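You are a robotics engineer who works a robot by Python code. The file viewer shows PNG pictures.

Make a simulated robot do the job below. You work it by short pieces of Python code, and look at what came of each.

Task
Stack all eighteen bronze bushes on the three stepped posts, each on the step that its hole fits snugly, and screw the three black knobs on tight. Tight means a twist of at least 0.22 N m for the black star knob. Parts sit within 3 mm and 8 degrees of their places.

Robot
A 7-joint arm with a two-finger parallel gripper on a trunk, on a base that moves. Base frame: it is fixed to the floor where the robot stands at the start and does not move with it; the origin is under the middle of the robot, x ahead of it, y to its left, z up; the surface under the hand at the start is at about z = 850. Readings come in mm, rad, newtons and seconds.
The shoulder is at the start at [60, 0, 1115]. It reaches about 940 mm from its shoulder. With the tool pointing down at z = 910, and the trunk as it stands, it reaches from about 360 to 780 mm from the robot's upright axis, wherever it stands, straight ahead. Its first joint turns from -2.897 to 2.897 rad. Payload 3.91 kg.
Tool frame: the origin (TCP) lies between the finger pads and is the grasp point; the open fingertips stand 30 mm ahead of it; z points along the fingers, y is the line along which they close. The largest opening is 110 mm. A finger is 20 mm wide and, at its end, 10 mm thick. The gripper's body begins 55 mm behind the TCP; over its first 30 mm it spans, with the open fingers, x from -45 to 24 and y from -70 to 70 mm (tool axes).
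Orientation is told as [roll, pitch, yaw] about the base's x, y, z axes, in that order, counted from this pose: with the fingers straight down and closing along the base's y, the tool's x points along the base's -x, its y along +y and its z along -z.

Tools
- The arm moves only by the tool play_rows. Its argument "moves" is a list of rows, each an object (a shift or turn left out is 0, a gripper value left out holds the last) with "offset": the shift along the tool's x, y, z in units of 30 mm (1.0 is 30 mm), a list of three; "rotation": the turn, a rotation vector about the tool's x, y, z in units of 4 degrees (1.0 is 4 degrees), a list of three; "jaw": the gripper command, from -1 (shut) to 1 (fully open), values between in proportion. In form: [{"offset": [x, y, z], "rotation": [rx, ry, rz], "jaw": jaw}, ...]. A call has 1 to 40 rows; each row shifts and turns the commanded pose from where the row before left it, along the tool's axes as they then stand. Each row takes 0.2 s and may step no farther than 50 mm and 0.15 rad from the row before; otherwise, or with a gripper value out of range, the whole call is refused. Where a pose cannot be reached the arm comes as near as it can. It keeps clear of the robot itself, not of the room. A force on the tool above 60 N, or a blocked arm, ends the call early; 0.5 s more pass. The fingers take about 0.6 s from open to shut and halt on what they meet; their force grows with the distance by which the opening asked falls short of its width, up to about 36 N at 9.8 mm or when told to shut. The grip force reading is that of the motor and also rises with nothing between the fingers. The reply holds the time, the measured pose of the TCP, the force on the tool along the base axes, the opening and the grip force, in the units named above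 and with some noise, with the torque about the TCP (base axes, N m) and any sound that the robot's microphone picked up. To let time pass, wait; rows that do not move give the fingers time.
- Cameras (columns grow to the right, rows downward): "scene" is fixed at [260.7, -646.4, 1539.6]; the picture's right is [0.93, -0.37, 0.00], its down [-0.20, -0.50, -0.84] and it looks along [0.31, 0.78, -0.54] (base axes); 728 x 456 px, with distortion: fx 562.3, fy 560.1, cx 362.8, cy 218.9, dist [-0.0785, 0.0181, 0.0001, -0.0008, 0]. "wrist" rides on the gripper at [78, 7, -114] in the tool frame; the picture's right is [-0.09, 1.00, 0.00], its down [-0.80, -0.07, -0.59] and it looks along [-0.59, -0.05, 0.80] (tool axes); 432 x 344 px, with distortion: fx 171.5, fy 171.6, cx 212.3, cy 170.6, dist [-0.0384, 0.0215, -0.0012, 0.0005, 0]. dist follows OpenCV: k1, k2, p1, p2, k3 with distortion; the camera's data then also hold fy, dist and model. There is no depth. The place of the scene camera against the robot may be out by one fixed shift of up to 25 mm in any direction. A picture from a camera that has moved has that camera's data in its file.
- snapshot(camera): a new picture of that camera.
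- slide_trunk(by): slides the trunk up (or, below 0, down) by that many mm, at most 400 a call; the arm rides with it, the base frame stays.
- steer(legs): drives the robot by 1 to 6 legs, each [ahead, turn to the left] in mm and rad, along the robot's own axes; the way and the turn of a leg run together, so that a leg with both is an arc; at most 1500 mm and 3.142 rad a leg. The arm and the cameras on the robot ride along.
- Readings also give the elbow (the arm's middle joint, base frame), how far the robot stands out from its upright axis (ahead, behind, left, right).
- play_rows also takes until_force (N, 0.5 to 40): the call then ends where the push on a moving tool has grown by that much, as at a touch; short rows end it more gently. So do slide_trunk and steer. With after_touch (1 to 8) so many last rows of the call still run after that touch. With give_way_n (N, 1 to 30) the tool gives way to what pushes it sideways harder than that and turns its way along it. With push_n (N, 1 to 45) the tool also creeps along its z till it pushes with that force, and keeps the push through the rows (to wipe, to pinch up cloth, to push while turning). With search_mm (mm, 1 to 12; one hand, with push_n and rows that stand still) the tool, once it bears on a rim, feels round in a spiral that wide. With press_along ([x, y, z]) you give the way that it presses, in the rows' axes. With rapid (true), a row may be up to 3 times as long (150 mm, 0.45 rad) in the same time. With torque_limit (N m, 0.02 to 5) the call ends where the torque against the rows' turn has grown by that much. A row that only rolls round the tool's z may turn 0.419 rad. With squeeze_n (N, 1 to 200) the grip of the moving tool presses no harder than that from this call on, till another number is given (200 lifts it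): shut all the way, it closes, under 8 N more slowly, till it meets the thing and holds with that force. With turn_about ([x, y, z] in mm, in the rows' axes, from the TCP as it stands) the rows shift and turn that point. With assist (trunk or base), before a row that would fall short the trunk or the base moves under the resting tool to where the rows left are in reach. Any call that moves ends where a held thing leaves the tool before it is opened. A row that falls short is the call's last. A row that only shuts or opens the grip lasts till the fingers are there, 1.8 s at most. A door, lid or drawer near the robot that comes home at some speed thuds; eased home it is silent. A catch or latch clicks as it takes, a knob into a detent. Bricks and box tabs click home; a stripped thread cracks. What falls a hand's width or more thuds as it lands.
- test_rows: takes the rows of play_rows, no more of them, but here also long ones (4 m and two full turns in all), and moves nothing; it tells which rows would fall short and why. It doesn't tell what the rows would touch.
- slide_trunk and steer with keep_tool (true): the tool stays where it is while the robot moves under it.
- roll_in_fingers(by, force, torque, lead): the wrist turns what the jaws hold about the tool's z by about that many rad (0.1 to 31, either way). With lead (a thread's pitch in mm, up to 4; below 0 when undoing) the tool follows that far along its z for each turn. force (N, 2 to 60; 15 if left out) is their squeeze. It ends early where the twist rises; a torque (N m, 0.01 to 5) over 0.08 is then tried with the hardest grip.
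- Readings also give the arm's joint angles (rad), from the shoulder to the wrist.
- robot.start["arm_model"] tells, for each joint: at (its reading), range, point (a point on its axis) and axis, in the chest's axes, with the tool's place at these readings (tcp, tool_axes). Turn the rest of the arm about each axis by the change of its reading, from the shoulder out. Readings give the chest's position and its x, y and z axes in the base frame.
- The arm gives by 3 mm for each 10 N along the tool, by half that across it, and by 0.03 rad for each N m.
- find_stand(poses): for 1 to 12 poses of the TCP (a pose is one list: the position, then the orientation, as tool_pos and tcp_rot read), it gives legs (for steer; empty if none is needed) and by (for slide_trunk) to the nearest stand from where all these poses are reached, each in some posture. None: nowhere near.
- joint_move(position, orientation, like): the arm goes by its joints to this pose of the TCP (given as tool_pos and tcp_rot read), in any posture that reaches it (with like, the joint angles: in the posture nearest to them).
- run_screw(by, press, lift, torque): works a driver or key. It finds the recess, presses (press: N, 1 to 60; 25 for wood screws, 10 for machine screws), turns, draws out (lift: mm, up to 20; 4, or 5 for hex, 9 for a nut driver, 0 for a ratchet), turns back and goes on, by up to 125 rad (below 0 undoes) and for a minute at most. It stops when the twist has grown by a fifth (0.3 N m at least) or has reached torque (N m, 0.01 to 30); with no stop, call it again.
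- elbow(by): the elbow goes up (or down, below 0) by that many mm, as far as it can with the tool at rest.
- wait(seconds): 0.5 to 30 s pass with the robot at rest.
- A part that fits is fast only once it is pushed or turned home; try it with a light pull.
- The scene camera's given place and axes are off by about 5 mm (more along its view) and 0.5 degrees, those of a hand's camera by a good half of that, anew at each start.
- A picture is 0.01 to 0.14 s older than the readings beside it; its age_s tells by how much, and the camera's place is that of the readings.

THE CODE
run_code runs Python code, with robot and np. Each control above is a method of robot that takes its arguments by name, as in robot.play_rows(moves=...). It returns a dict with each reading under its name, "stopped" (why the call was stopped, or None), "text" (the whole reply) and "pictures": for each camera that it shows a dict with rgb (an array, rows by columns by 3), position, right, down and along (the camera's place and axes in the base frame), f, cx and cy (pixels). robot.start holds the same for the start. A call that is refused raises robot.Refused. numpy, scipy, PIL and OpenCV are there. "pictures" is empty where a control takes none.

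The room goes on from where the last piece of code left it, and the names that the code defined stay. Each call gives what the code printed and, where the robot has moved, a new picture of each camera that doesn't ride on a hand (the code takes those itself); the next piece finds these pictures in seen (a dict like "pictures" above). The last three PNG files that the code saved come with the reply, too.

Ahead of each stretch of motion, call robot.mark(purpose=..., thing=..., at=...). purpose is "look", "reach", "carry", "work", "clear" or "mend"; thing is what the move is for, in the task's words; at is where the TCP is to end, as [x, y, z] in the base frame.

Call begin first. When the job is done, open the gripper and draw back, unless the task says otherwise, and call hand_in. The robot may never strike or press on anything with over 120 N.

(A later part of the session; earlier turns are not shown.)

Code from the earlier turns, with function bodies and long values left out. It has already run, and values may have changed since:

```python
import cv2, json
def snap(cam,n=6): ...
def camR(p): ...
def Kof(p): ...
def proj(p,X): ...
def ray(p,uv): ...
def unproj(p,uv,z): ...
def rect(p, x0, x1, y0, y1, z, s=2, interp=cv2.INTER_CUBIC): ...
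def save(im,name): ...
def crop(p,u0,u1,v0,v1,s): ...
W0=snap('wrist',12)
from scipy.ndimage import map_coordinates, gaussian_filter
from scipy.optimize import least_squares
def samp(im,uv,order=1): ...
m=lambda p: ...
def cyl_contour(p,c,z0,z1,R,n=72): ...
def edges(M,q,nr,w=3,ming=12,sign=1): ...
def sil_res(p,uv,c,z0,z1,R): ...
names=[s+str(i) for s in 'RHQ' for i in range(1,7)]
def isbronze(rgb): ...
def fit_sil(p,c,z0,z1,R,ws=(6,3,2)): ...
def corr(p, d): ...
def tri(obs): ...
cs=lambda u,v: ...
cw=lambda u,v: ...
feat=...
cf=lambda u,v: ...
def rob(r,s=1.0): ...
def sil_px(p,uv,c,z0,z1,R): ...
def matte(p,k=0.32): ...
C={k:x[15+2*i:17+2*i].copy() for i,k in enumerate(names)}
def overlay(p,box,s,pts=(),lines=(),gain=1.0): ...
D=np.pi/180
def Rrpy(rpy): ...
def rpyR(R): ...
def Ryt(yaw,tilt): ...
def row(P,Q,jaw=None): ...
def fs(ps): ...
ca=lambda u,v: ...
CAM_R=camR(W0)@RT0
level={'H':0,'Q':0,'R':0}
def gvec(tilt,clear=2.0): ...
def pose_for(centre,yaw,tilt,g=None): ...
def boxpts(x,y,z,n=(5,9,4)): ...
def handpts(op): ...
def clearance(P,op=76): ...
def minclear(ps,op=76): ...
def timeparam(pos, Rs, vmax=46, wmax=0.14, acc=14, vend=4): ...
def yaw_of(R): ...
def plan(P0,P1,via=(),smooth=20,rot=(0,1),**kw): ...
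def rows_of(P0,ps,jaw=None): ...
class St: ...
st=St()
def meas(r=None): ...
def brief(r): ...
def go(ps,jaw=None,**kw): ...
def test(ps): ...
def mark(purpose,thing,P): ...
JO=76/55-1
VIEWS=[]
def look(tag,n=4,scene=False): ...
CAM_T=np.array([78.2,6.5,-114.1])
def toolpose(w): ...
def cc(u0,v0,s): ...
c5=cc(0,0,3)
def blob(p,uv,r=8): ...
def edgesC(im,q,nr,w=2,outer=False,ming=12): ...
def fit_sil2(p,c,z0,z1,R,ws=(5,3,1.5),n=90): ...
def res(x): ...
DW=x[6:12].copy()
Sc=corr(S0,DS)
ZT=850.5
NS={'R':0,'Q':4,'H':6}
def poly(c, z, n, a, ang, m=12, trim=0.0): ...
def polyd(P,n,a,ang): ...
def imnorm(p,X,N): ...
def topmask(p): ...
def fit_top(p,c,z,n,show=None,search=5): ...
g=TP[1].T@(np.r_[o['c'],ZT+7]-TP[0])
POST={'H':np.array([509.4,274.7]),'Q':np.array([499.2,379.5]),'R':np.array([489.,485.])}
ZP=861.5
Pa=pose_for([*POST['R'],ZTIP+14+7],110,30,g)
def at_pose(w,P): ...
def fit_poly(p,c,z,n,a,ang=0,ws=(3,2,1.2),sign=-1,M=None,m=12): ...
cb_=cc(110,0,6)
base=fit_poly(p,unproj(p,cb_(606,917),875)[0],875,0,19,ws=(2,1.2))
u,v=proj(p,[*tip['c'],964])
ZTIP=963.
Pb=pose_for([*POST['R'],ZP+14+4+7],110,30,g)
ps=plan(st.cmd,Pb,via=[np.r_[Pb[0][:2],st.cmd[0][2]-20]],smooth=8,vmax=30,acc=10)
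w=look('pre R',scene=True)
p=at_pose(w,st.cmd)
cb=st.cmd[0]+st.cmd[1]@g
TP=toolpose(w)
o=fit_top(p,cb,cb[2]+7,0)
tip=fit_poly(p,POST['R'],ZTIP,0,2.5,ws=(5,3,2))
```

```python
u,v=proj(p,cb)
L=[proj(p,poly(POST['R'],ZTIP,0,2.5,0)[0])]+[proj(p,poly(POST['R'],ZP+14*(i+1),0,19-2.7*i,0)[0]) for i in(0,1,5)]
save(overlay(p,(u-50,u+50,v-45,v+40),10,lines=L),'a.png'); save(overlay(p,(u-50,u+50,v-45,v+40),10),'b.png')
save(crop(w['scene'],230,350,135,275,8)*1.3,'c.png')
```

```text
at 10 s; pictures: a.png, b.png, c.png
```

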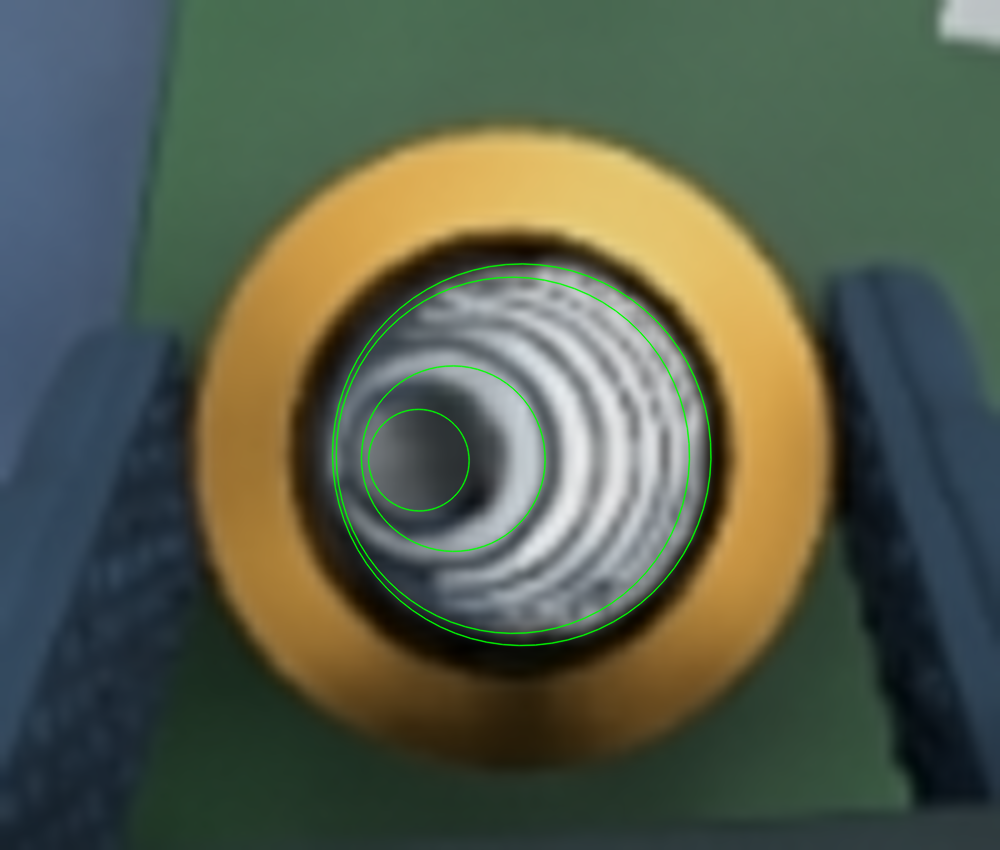

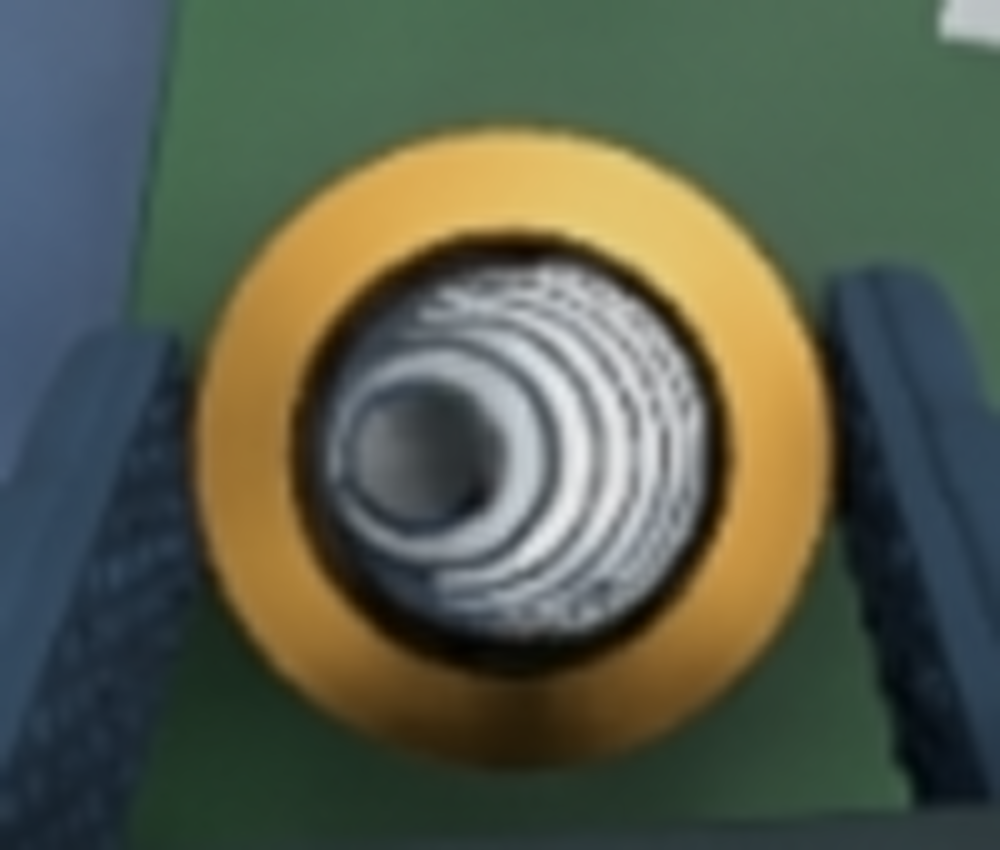

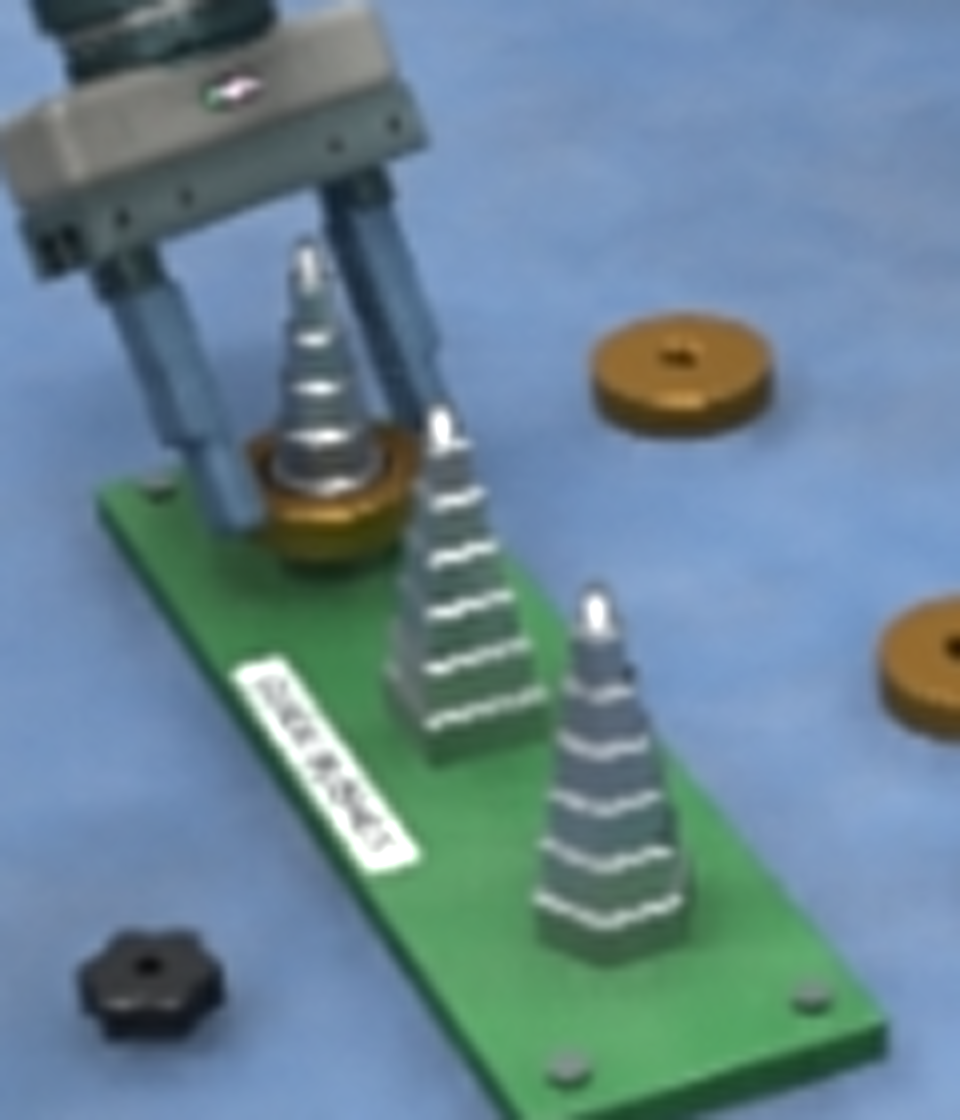

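```python
def line(P,d,n): return [(P[0]+np.array(d)*(i+1)/n,P[1]) for i in range(n)]
Pb=st.cmd
r=go(line(Pb,[0,0,-24],6),until_force=7)
print('bottom z',(meas()[0]+meas()[1]@g)-[0,0,7])
w=look('seat R',scene=True); TP=toolpose(w); print(TP[0]+TP[1]@g-[0,0,7])
p=at_pose(w,st.cmd); cb=st.cmd[0]+st.cmd[1]@g; o=fit_top(p,cb,cb[2]+7,0)
u,v=proj(p,cb); save(overlay(p,(u-50,u+50,v-45,v+40),10),'b.png'); save(crop(w['scene'],230,350,135,275,8)*1.3,'c.png')
```

```text
t 12.1 pos [488.4, 496.8, 898.7] rot [  0.06  30.08 110.07] err [ 0.16  0.05 10.11] [-0.09  0.02  0.04] F [-0.5, -0.1, 0.9] T [0.02, -0.07, 0.03] open 57.2 36.6 stop stopped in row 6: the force on the tool changed by as much as was asked; the commanded pose now lies on the row's line, as far along as the tool got
    ["joints allow a turn about the tool's z of: [4.014, -2.269]", "stopped in row 6: the force on the tool changed by as much as was asked; the commanded pose now lies on the row's line, as far along as the tool got"]
bottom z [491.554 488.312 865.623]
[491.267 486.884 865.078]
outer [491.51 488.36] R 28.53 sd 0.14 n 112 | hole [-0.05 -0.08] width 40.09 ang 0.00 sd 0.23
at 12 s; pictures: scene, b.png, c.png
```

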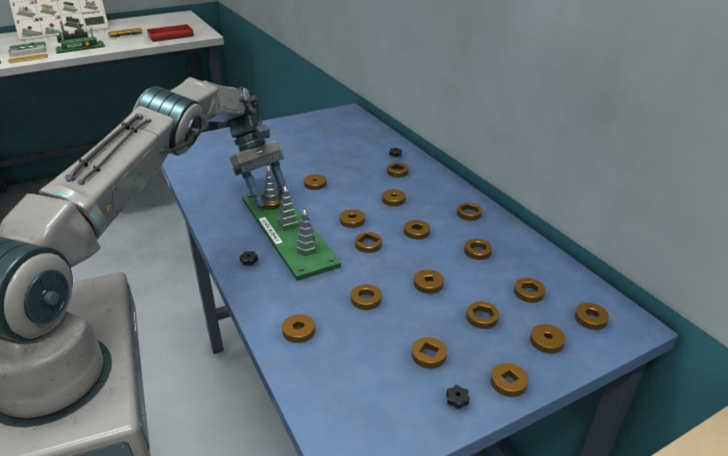

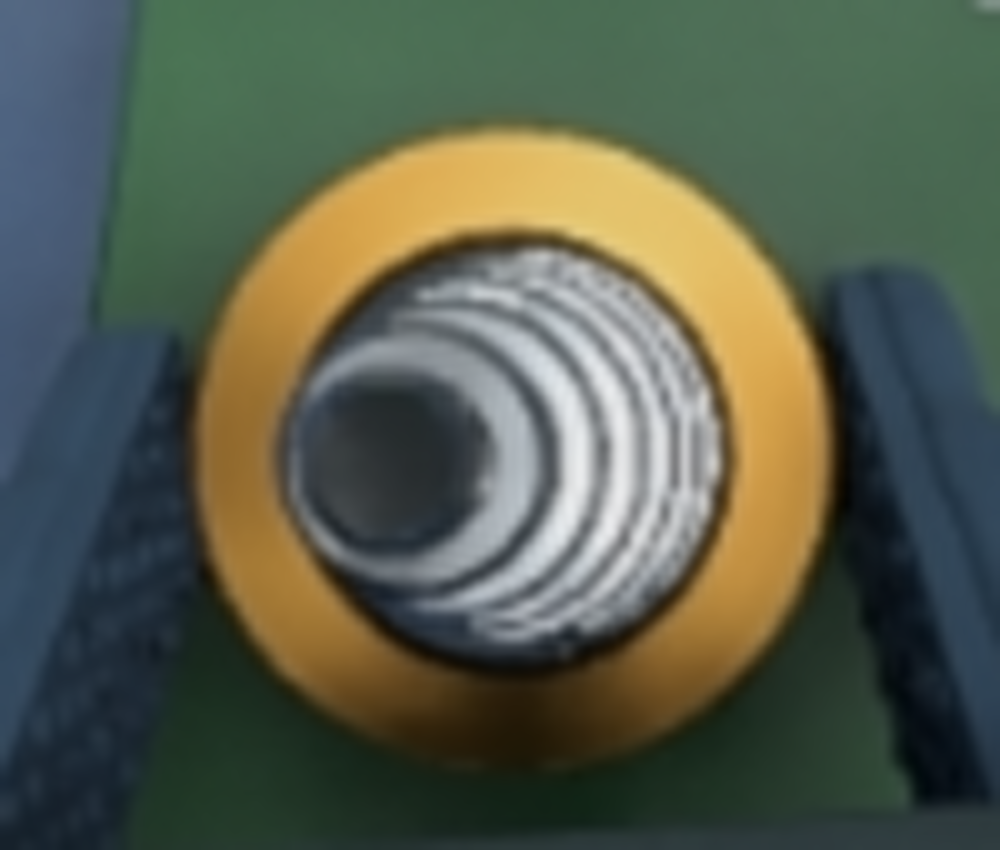

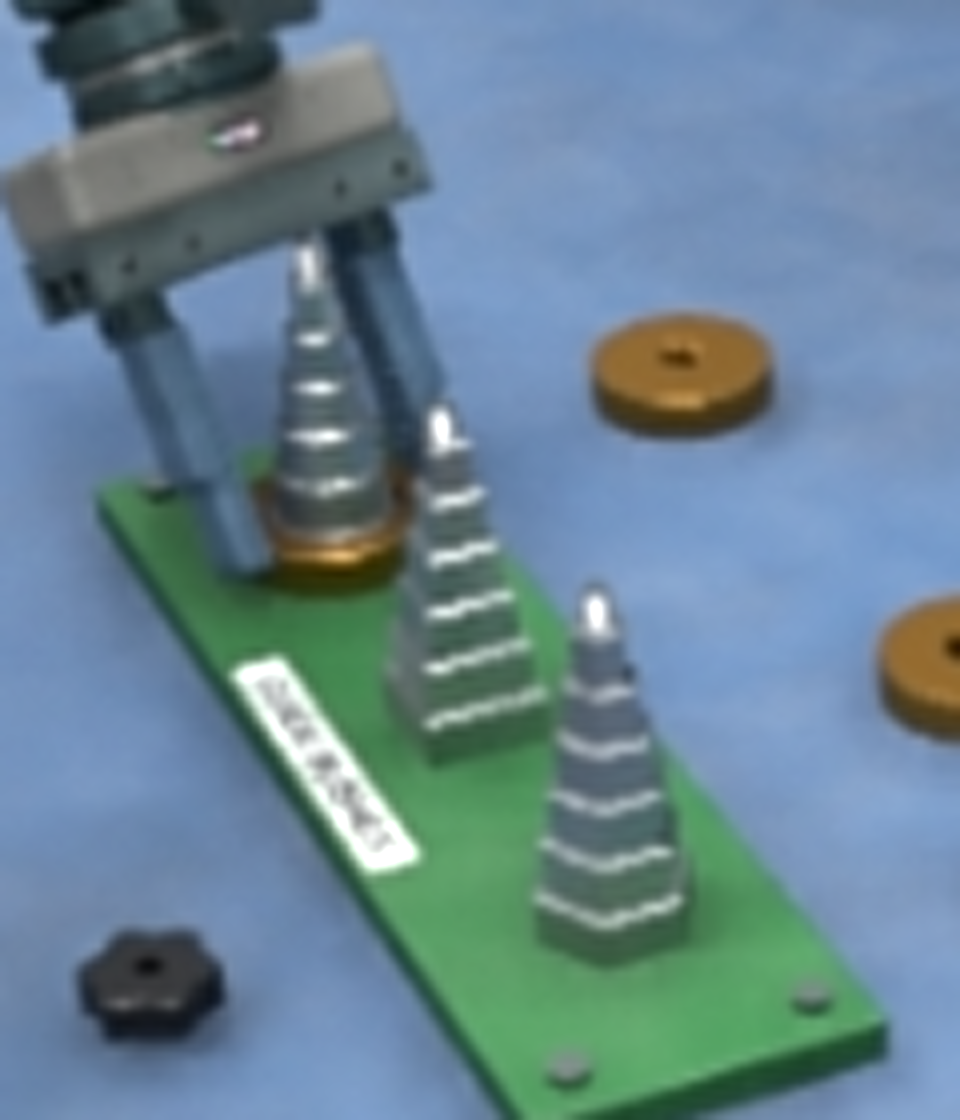

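```python
st.cmd=(np.r_[Pb[0][:2],(meas()[0][2]+TP[0][2])/2],Pb[1]); print(st.cmd[0])
p0=at_pose(VIEWS[0],VIEWS[0]['cmd']); fit_top(p0,C['R1'],ZT+14,0)
ANG={}
for k in names:
    print(k,end=' ')
    try: o=fit_top(Sc,C[k],864.4,NS[k[0]],search=1.5); ANG[k]=o['ang']
    except Exception as e: print('fail')
# post orientation overlay
pa=at_pose(VIEWS[2],VIEWS[2]['cmd'])
print(unproj(pa,[cb_(692,132),cb_(780,141),cb_(838,62)],878.))
cbv=cc(230,155,8)
print(unproj(Sc,[cbv(535,738),cbv(605,765),cbv(682,740)],875.),unproj(Sc,[cbv(390,515),cbv(430,565),cbv(543,533)],875.))
rows=[]
for sh in 'HQ':
    r_=[]
    for i in range(1,7):
        k=sh+str(i); im=np.clip(rect(Sc,C[k][0]-32,C[k][0]+32,C[k][1]-32,C[k][1]+32,864.4,4)[:256,:256]*1.4,0,255).astype(np.uint8).copy()
        X=poly(np.zeros(2),0,NS[sh],24,ANG.get(k,0)*D,2)[0]; cv2.polylines(im,[np.round(np.c_[128-4*X[:,1],128-4*X[:,0]]).astype(np.int32)],True,(0,255,0),1,cv2.LINE_AA); r_.append(im)
    rows.append(np.hstack(r_))
save(np.vstack(rows),'a.png')
```

```text
[488.242 496.748 898.429]
outer [424.88 -30.26] R 28.47 sd 0.16 n 120 | hole [-0.08  0.1 ] width 39.62 ang 0.00 sd 0.16
R1 outer [424.83 -31.  ] R 28.90 sd 0.60 n 116 | hole [-0.03 -0.01] width 38.18 ang 0.00 sd 0.52
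R2 outer [844.45 157.38] R 28.60 sd 1.02 n 111 | hole [-0.28 -0.72] width 31.77 ang 0.00 sd 0.89
R3 outer [570.72 102.71] R 28.75 sd 0.68 n 117 | hole [0.09 0.42] width 28.08 ang 0.00 sd 0.49
R4 outer [924.97 -98.64] R 28.81 sd 0.67 n 118 | hole [-0.13  0.49] width 21.77 ang 0.00 sd 0.98
R5 outer [643.72 365.65] R 29.15 sd 1.19 n 118 | hole [1.72 2.98] width 53.45 ang 0.00 sd 0.29
R6 outer [769.53 415.51] R 28.99 sd 1.10 n 116 | hole [2.05 4.89] width 51.27 ang 0.00 sd 0.46
H1 outer [905.3 293.7] R 28.99 sd 1.27 n 85 | hole [ 0.24 -0.67] width 38.28 ang 33.99 sd 1.10
H2 outer [744.49 -20.98] R 28.80 sd 0.68 n 120 | hole [-0.1   0.13] width 33.32 ang 43.72 sd 0.69
H3 outer [864.61   5.18] R 28.81 sd 0.82 n 118 | hole [ 0.13 -0.99] width 27.44 ang 8.06 sd 0.91
H4 outer [759.46 270.88] R 28.73 sd 1.19 n 118 | hole [-0.42  0.33] width 22.03 ang 30.42 sd 0.64
H5 outer [431.3   68.89] R 28.62 sd 0.65 n 117 | hole [-0.22  0.14] width 17.54 ang 47.78 sd 0.53
H6 outer [ 815.47 -114.57] R 28.91 sd 0.65 n 118 | hole [ 0.38 -0.34] width 12.35 ang 2.64 sd 0.50
Q1 outer [642.22 264.5 ] R 28.73 sd 1.52 n 111 | hole [-1.03  0.01] width 35.11 ang 32.27 sd 1.50
Q2 outer [839.24 543.48] R 28.76 sd 1.38 n 114 | hole [0.98 1.52] width 24.53 ang 53.94 sd 1.81
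Q3 outer [613.58 -66.43] R 28.67 sd 0.50 n 119 | hole [ 0.21 -0.42] width 24.64 ang 37.41 sd 0.67
Q4 outer [ 703.04 -166.08] R 28.84 sd 0.47 n 120 | hole [ 0.17 -0.43] width 19.71 ang 14.03 sd 0.56
Q5 outer [699.12 100.32] R 28.81 sd 0.66 n 117 | hole [ 0.05 -1.07] width 15.65 ang 81.33 sd 0.98
Q6 outer [619.19 559.87] R 28.68 sd 1.39 n 117 | hole [3.66 2.43] width 50.21 ang 52.88 sd 1.19
[[521.777 299.564 878.   ]
 [500.593 296.264 878.   ]
 [492.158 276.322 878.   ]]
[[490.953 280.006 875.   ]
 [504.028 262.127 875.   ]
 [525.401 265.362 875.   ]] [[483.778 396.788 875.   ]
 [487.367 368.288 875.   ]
 [520.185 372.425 875.   ]]
at 12 s; pictures: a.png
```

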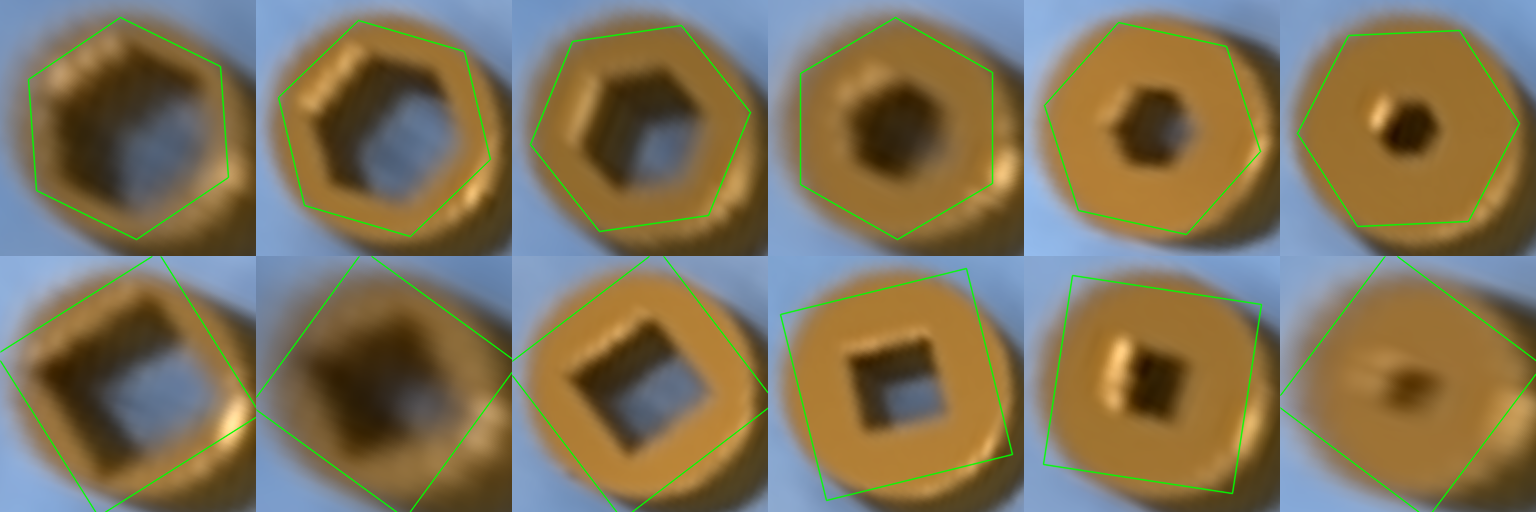

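```python
ANG['Q2']=25.; PANG={'Q':5.7,'H':35.7,'R':0}
o=fit_top(pa,C['Q6'],864.4,4); ANG['Q6']=o['ang']
ZTIP=965.; ZP=864.5
ORD=['largest','second largest','third largest','fourth largest','fifth largest','smallest']; SH={'R':'round','Q':'square','H':'hexagon'}
def nm(k): return 'black knob' if k[0]=='K' else 'bronze bush with the %s %s hole'%(ORD[int(k[1])-1],SH[k[0]])
def plan_leave(k,yaw,tilt=30,hov=40,frac=0.55):
    P0=st.cmd; Ph=pose_for([*C[k],ZT+7+hov],yaw,tilt)
    zs=ZTIP+31+22
    d=Ph[0][:2]-P0[0][:2]; L=np.linalg.norm(d)
    via=[np.r_[P0[0][:2],zs],np.r_[P0[0][:2]+d*max(frac,min(0.85,130/L)),zs]]
    return plan(P0,Ph,via=via,smooth=16,rot=(min(0.3,(zs-20-P0[0][2])/(L+150)),1.0))
def leave_and_hover(kprev,k,yaw,ps,tilt=30):
    nup=next(i for i,P in enumerate(ps) if P[0][2]>ZTIP+31)
    mark('reach',nm(k),pose_for([*C[k],ZT+7],yaw,tilt))
    r=go([st.cmd]+ps,JO)
    st.k=k; st.yaw=yaw; st.tilt=tilt
    w=look('hover '+k); p=at_pose(w,st.cmd); TP=toolpose(w); print('pic err',(TP[0]-st.cmd[0]).round(2))
    st.o=fit_top(p,C[k],ZT+14,NS[k[0]],'a.png',search=6)
    print('shift',(st.o['c']-C[k]).round(2),'dz by scale %.2f'%((st.o['R']/28.48-1)*(p['position'][2]-ZT-14)))
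level['R']=1
ps=plan_leave('Q1',112); print(len(ps),minclear(ps),test(ps))
for P in ps: print(P[0].round(),clearance(P))
```

```text
outer [621.78 562.24] R 28.61 sd 0.61 n 99 | hole [-0.46 -0.68] width 11.25 ang 54.40 sd 0.47
12 {'H': 39.0, 'Q': 23.7, 'R': 9.4, 'table': 27.5} every row is in reach
[488. 497. 909.] {'H': 166.6, 'Q': 64.8, 'R': 9.4, 'table': 27.5}
[488. 497. 933.] {'H': 169.6, 'Q': 70.1, 'R': 18.5, 'table': 51.2}
[488. 497. 970.] {'H': 178.0, 'Q': 79.0, 'R': 27.1, 'table': 88.0}
[ 492.  491. 1012.] {'H': 181.3, 'Q': 82.3, 'R': 36.5, 'table': 130.8}
[ 517.  455. 1018.] {'H': 142.5, 'Q': 47.5, 'R': 54.0, 'table': 136.5}
[ 542.  418. 1018.] {'H': 103.3, 'Q': 23.7, 'R': 79.2, 'table': 136.5}
[ 566.  381. 1016.] {'H': 70.0, 'Q': 35.2, 'R': 94.9, 'table': 134.5}
[588. 349. 995.] {'H': 48.0, 'Q': 53.2, 'R': 109.1, 'table': 113.1}
[608. 320. 967.] {'H': 40.6, 'Q': 38.4, 'R': 123.3, 'table': 85.7}
[624. 296. 945.] {'H': 41.6, 'Q': 49.4, 'R': 134.2, 'table': 63.1}
[634. 280. 930.] {'H': 39.8, 'Q': 58.2, 'R': 140.3, 'table': 48.5}
[639. 274. 923.] {'H': 39.0, 'Q': 62.3, 'R': 143.4, 'table': 42.0}
at 12 s; pictures: scene
```

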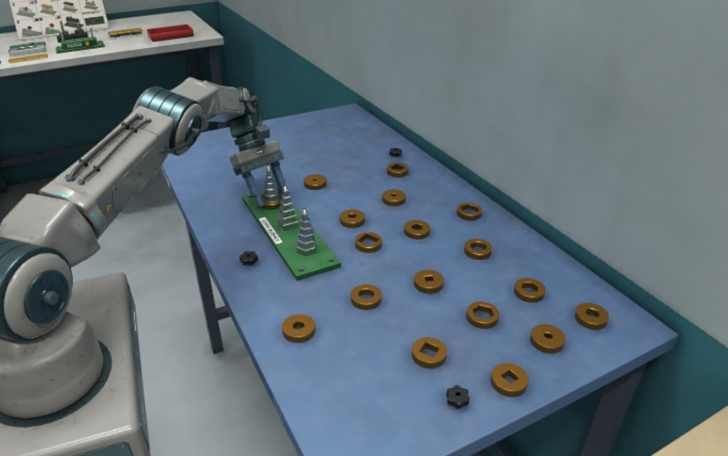

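```python
def release(k,jaw=JO):
    mark('clear',nm(k),st.cmd); return go([st.cmd],jaw)
def hover(k,yaw,ps,tilt=30):
    mark('reach',nm(k),pose_for([*C[k],ZT+7],yaw,tilt))
    r=go(ps,JO); assert not r['stopped']
    st.k=k; st.yaw=yaw; st.tilt=tilt
    w=look('hover '+k); p=at_pose(w,st.cmd); TP=toolpose(w); print('pic err',(TP[0]-st.cmd[0]).round(2),'q',r['joint angles'])
    st.o=fit_top(p,C[k],ZT+14,NS[k[0]],'a.png',search=6)
    print('shift',(st.o['c']-C[k]).round(2),'dz by scale %.2f'%((st.o['R']/28.48-1)*(p['position'][2]-ZT-14)))
    return w
release('R1'); w=hover('Q1',112,ps)
save(crop(w,0,432,0,344,3),'b.png')
```

```text
t 12.9 pos [488.5, 496.5, 898.2] rot [  0.06  30.08 110.07] err [ 0.26 -0.25 -0.23] [-0.09  0.02  0.04] F [1.0, -0.1, 0.6] T [0.01, -0.01, -0.01] open 76.3 0.1 stop None
    ['mean force: [0.03, 0.31, 0.01]', "joints allow a turn about the tool's z of: [4.014, -2.269]"]
t 15.9 pos [638.8, 273.1, 921.9] rot [  0.06  29.97 111.78] err [-0.23 -0.42 -1.58] [ 0.01  0.06 -0.24] F [-0.7, 0.4, 0.4] T [0.01, 0.0, 0.01] open 76.3 0.1 stop None
    ["joints allow a turn about the tool's z of: [4.712, -2.094]"]
pic err [-0.55 -1.48 -2.82] q [-0.468, 1.059, 0.246, 1.145, -0.78, 1.218, -0.963]
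outer [644.8  267.78] R 28.83 sd 0.13 n 120 | hole [-0.01 -0.06] width 37.13 ang 32.69 sd 0.17
shift [2.4 2.6] dz by scale 2.42
at 16 s; pictures: scene, a.png, b.png
```

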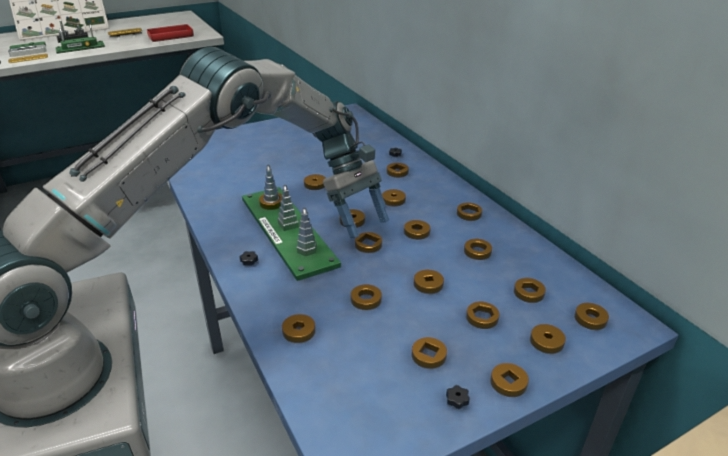

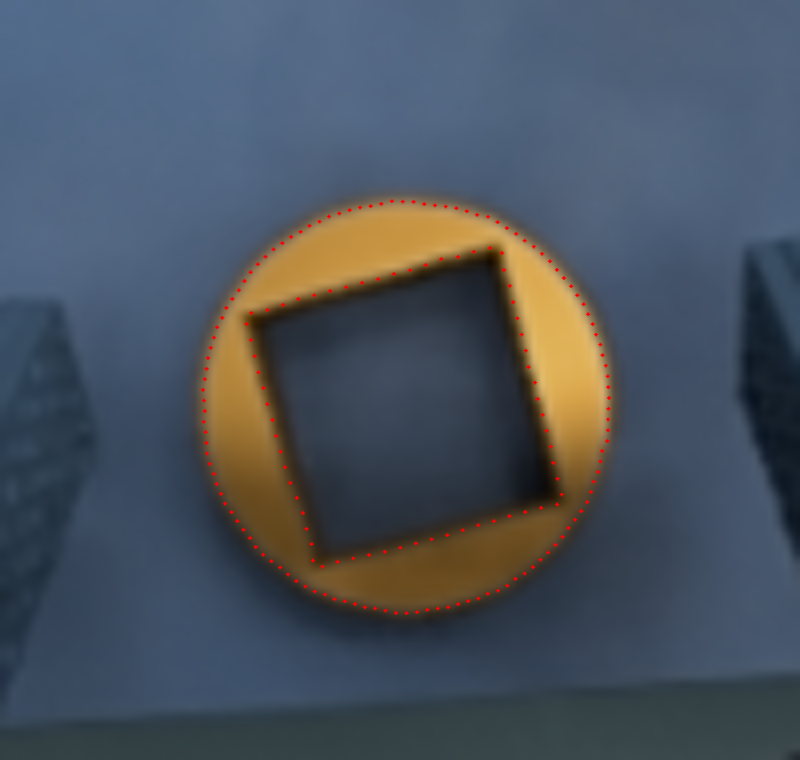

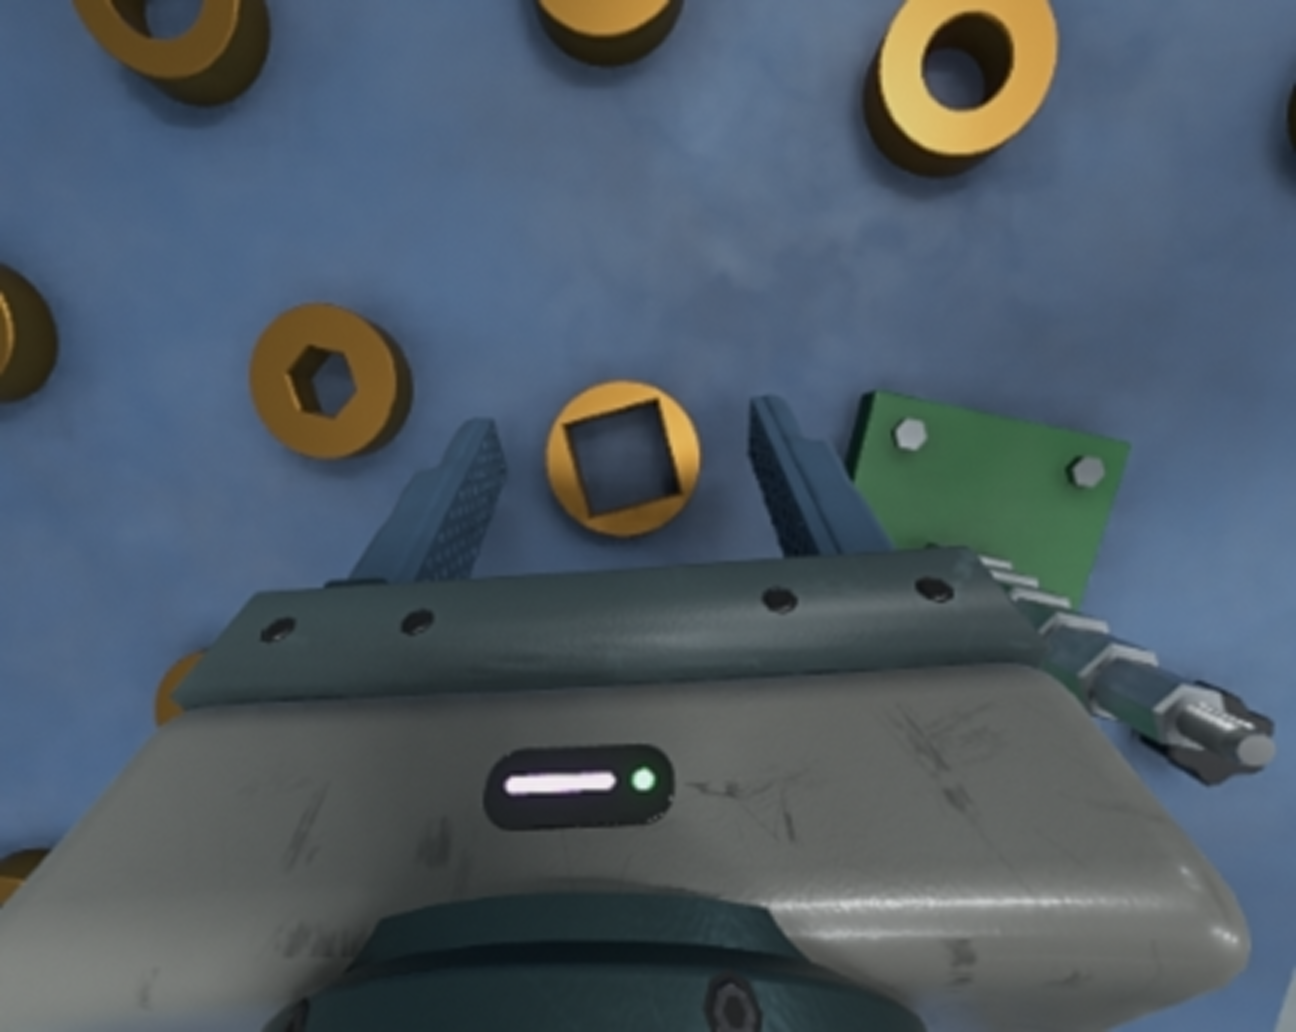

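```python
def grip(yaw=None):
    k=st.k; o=st.o; p=at_pose(VIEWS[-1],st.cmd)
    dz=(o['R']/28.48-1)*(p['position'][2]-ZT-14); assert abs(dz)<5
    c=unproj(p,proj(p,[*o['c'],ZT+14]),ZT+14+dz)[0]; yaw=st.yaw if yaw is None else yaw
    Pg=pose_for(c-[0,0,7],yaw,st.tilt)
    ps=plan(st.cmd,Pg,via=[Pg[0]+[0,0,20]],smooth=8,vmax=25,acc=10,rot=(0,0.7))
    r=go(ps+[Pg],[JO]*len(ps)+[-1]); assert not r['stopped'] and 55<r['opening']<59
    w=look('grip '+k); p=at_pose(w,st.cmd)
    o=fit_top(p,c,c[2],NS[k[0]],search=3); dz2=(o['R']/28.52-1)*(p['position'][2]-c[2])
    st.g=st.cmd[1].T@(np.r_[o['c'],c[2]-7]-st.cmd[0]); st.rel=o['ang']-yaw; st.yaw=yaw
    print('g',st.g.round(2),'dz2 %.2f'%dz2,'rel %.2f'%st.rel)
def place_yaw(s,want):
    if s=='R': return want
    per=360/NS[s]; y=PANG[s]-st.rel; return y+per*np.round((want-y)/per)
def plan_carry(s,yaw,above=10):
    P0=st.cmd; Pa=pose_for([*POST[s],ZTIP+above+7],yaw,st.tilt,st.g)
    d=Pa[0][:2]-P0[0][:2]; L=np.linalg.norm(d); u=d/L; zs=Pa[0][2]+20
    dmin=min(np.linalg.norm(P0[0][:2]-c) for c in POST.values())
    via=[P0[0]+[0,0,45],np.r_[P0[0][:2]+u*max(8,(dmin-150)*0.8),zs],np.r_[Pa[0][:2]-u*18,zs]]
    tot=L+120; r0=(zs-P0[0][2]-25)/tot if dmin<200 else 40/tot
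    return plan(P0,Pa,via=via,smooth=16,rot=(r0,0.97))
def carry(want):
    s=st.k[0]; yaw=place_yaw(s,want); ps=plan_carry(s,yaw); cl=minclear(ps,58); tx=test(ps+[pose_for([*POST[s],ZP+14*level[s]+7],yaw,st.tilt,st.g)])
    cp=clearance(pose_for([*POST[s],ZP+14*level[s]+7],yaw,st.tilt,st.g))
    print('yaw %.1f'%yaw,len(ps),cl,cp,tx); assert min(cl[a] for a in 'HQR')>10 and tx=='every row is in reach' and min(cp[a] for a in 'HQR')>6
    mark('carry',nm(st.k),pose_for([*POST[s],ZP+14*level[s]+7],yaw,st.tilt,st.g))
    r=go(ps); assert not r['stopped']; st.yaw=yaw
    return see_post()
def see_post():
    s=st.k[0]; w=look('above '+st.k); p=at_pose(w,st.cmd); TP=toolpose(w); print('pic err',(TP[0]-st.cmd[0]).round(2),'q',st.r['joint angles'])
    cb=st.cmd[0]+st.cmd[1]@st.g; o=fit_top(p,cb,cb[2]+7,NS[s],search=3); print('in-hand shift',(o['c']-cb[:2]).round(2)); st.o=o; st.p=p
    u,v=proj(p,cb); save(overlay(p,(u-35,u+35,v-35,v+35),12,pts=[proj(p,[*POST[s],ZTIP])]),'a.png')
    return w
grip(); w=carry(180); save(crop(w,0,432,0,344,3),'b.png')
```

```text
t 17.9 pos [641.2, 275.7, 886.4] rot [  0.17  29.97 112.3 ] err [-0.09 -0.35  0.5 ] [-0.02  0.15  0.21] F [0.5, -0.8, 0.3] T [0.02, 0.0, -0.04] open 57.2 36.0 stop None
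    ["joints allow a turn about the tool's z of: [4.712, -2.094]"]
outer [644.88 267.1 ] R 28.23 sd 0.10 n 120 | hole [ 0.06 -0.26] width 36.21 ang 32.03 sd 0.19
g [-4.64  0.02 27.32] dz2 -1.57 rel -79.97
yaw 175.7 14 {'H': 35.4, 'Q': 27.9, 'R': 60.9, 'table': 15.0} {'H': 28.0, 'Q': 10.5, 'R': 19.6, 'table': 16.0} every row is in reach
t 21.2 pos [491.8, 383.1, 1007.2] rot [  0.11  29.79 175.78] err [-0.58 -0.15 -0.78] [-0.08  0.21  0.06] F [-0.4, 0.1, -2.0] T [0.03, 0.03, 0.01] open 57.2 36.1 stop None
    ["joints allow a turn about the tool's z of: [6.109, -1.745]"]
pic err [ 0.75 -0.04 -1.79] q [-0.55, 0.625, 0.428, 1.787, -1.091, 0.763, -1.379]
outer [502.11 382.49] R 28.16 sd 0.17 n 115 | hole [-0.15 -0.04] width 36.58 ang 5.74 sd 0.09
in-hand shift [ 0.11 -0.01]
at 21 s; pictures: scene, a.png, b.png
```

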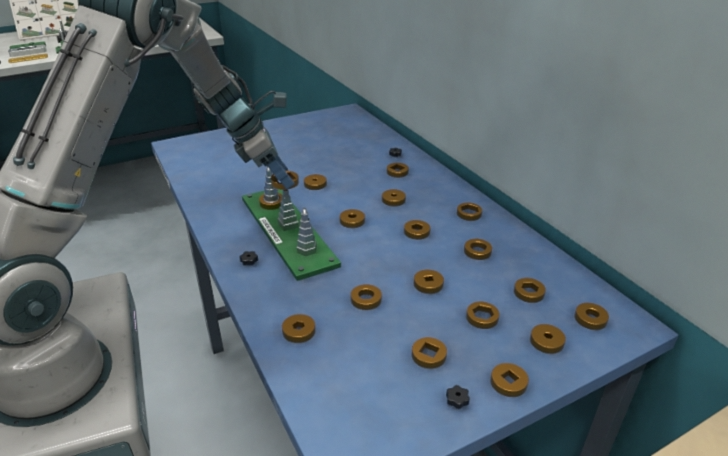

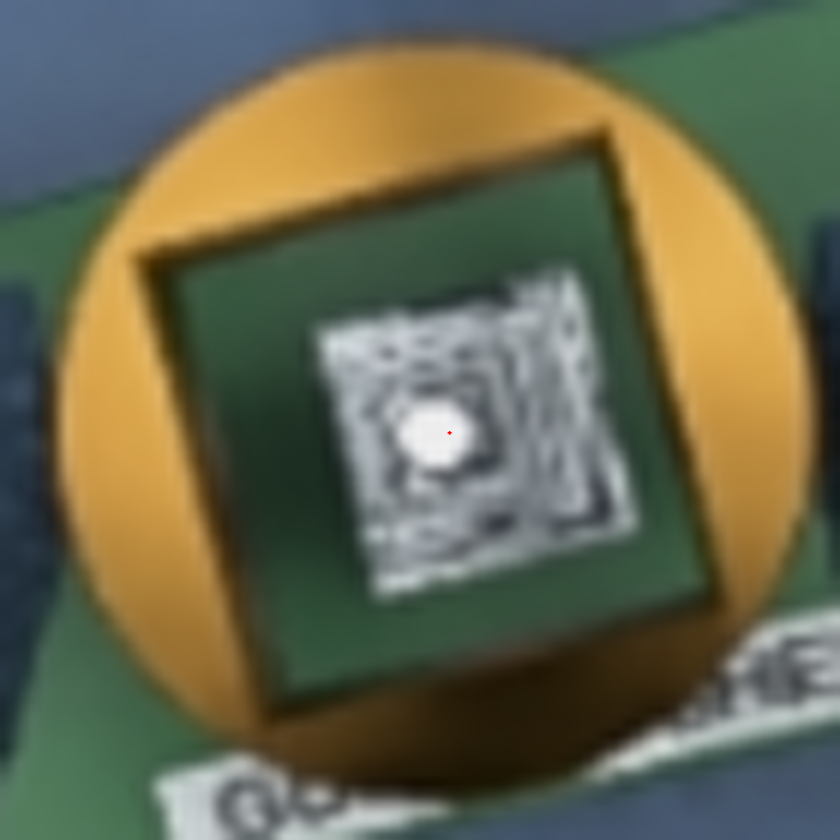

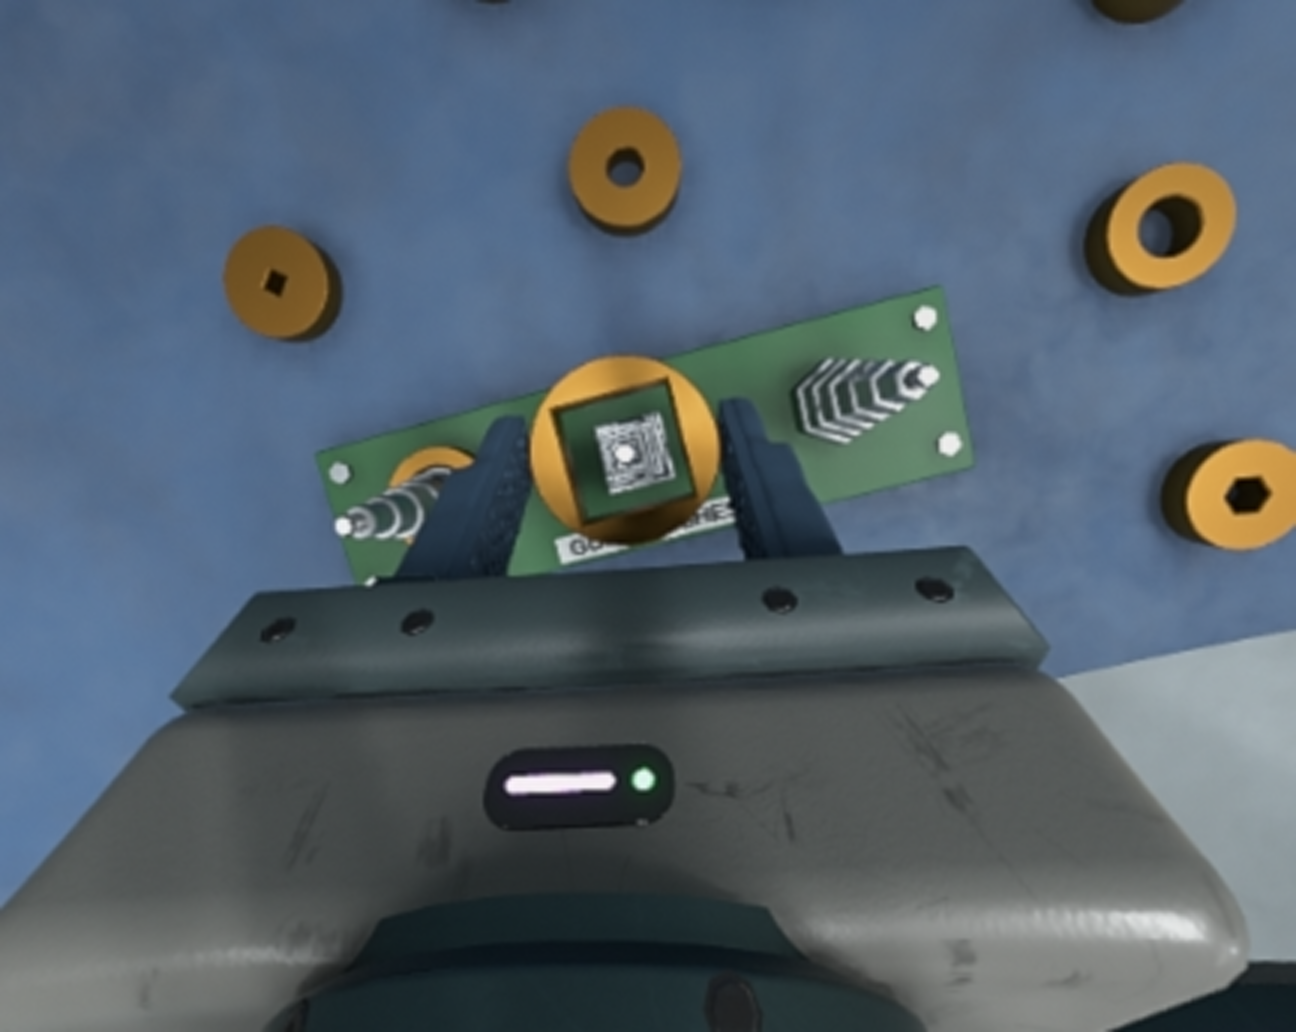

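```python
p=st.p
def tipfit(p,c,r=4.5):
    # bright flat top of the stud
    G=p['rgb'].min(2); uv=proj(p,[*c[:2],ZTIP]); s=8; u,v=np.round(uv).astype(int)
    sub=cv2.resize(G[v-8:v+9,u-8:u+9].astype(np.float32),None,fx=s,fy=s,interpolation=cv2.INTER_CUBIC)
    sc=gaussian_filter(sub,1.3*s)-gaussian_filter(sub,2.6*s); yy,xx=np.mgrid[:sub.shape[0],:sub.shape[1]]
    U=u-8+(xx+.5)/s-.5; V=v-8+(yy+.5)/s-.5; sc[np.hypot(U-uv[0],V-uv[1])>r]=-1e9; i=np.unravel_index(sc.argmax(),sc.shape)
    c0=unproj(p,[U[i],V[i]],ZTIP)[0]
    t=fit_poly(p,c0,ZTIP,0,2.7,ws=(1.3,1.0),M=G); t['c0']=c0[:2]; return t
T={}
for s in 'HQR':
    t=tipfit(p,POST[s]); T[s]=t['c']; print(s,t['c0'],t['c'],t['a'],t['sd'])
d=T['R']-T['H']; print(np.arctan2(d[1],d[0])/D-90,np.linalg.norm(d),(T['R']+T['H'])/2)
b=fit_poly(p,T['Q'],ZP+14,4,17,5.7,ws=(2,1.2),M=p['rgb'][...,2],m=20); print(b['c'],b['a'],b['ang'],b['sd'])
X=unproj(p,[c5(316,453),c5(938,285),c5(974,466)],863); print(X,np.arctan2(*(X[0]-X[1])[1::-1])/D-90)
u,v=proj(p,[*T['H'],900])
L=[proj(p,poly(T['H'],ZP+14*(i+1),6,19-2.6*i,35.7*D,2)[0]) for i in range(6)]
save(np.hstack([overlay(p,(u-22,u+45,v-25,v+20),11,lines=L),overlay(p,(u-22,u+45,v-25,v+20),11)]),'a.png')
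ph=at_pose(VIEWS[5],VIEWS[5]['meas']); print(VIEWS[5]['tag'])
print(tri([(p,proj(p,[*T['H'],ZTIP])),(ph,c5(1255,750))]),tri([(p,proj(p,[*T['R'],ZTIP])),(pa,proj(pa,[491.35,488.37,964]))]),tri([(p,proj(p,[*T['Q'],ZTIP])),(pa,cb_(685,301))]))
print(tri([(p,c5(938,285)),(ph,c5(877,391))]),tri([(p,c5(974,466)),(ph,c5(1131,444))]))
save(crop(ph,310,432,170,275,10),'b.png')
```

```text
H [512.458 278.626] [512.426 278.791] 3.1708668955936914 0.17280469895171885
Q [502.021 383.445] [502.031 383.6  ] 2.9295891877674474 0.17736017988245864
R [491.821 488.934] [491.765 488.839] 3.0414114473188647 0.10422082194924748
5.617578443711551 211.06201067424556 [502.095 383.815]
[501.981 383.63 ] 17.07963681249986 4.715862426140527 0.5003626175238974
[[529.639 561.62  863.   ]
 [564.277 215.812 863.   ]
 [468.175 205.21  863.   ]] 5.719972332162712
hover Q1
(array([512.525, 279.746, 966.004]), [array([-0.44, -0.1 ]), array([ 1.03, -0.25])]) (array([491.521, 488.364, 965.634]), [array([0.11, 0.24]), array([-0.26, -0.02])]) (array([502.041, 383.616, 964.757]), [array([-0.  , -0.01]), array([0.01, 0.  ])])
(array([563.571, 216.42 , 865.152]), [array([0.4 , 0.08]), array([-0.46,  0.38])]) (array([468.357, 206.099, 864.366]), [array([-0.05, -0.01]), array([ 0.07, -0.04])])
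at 21 s; pictures: a.png, b.png
```

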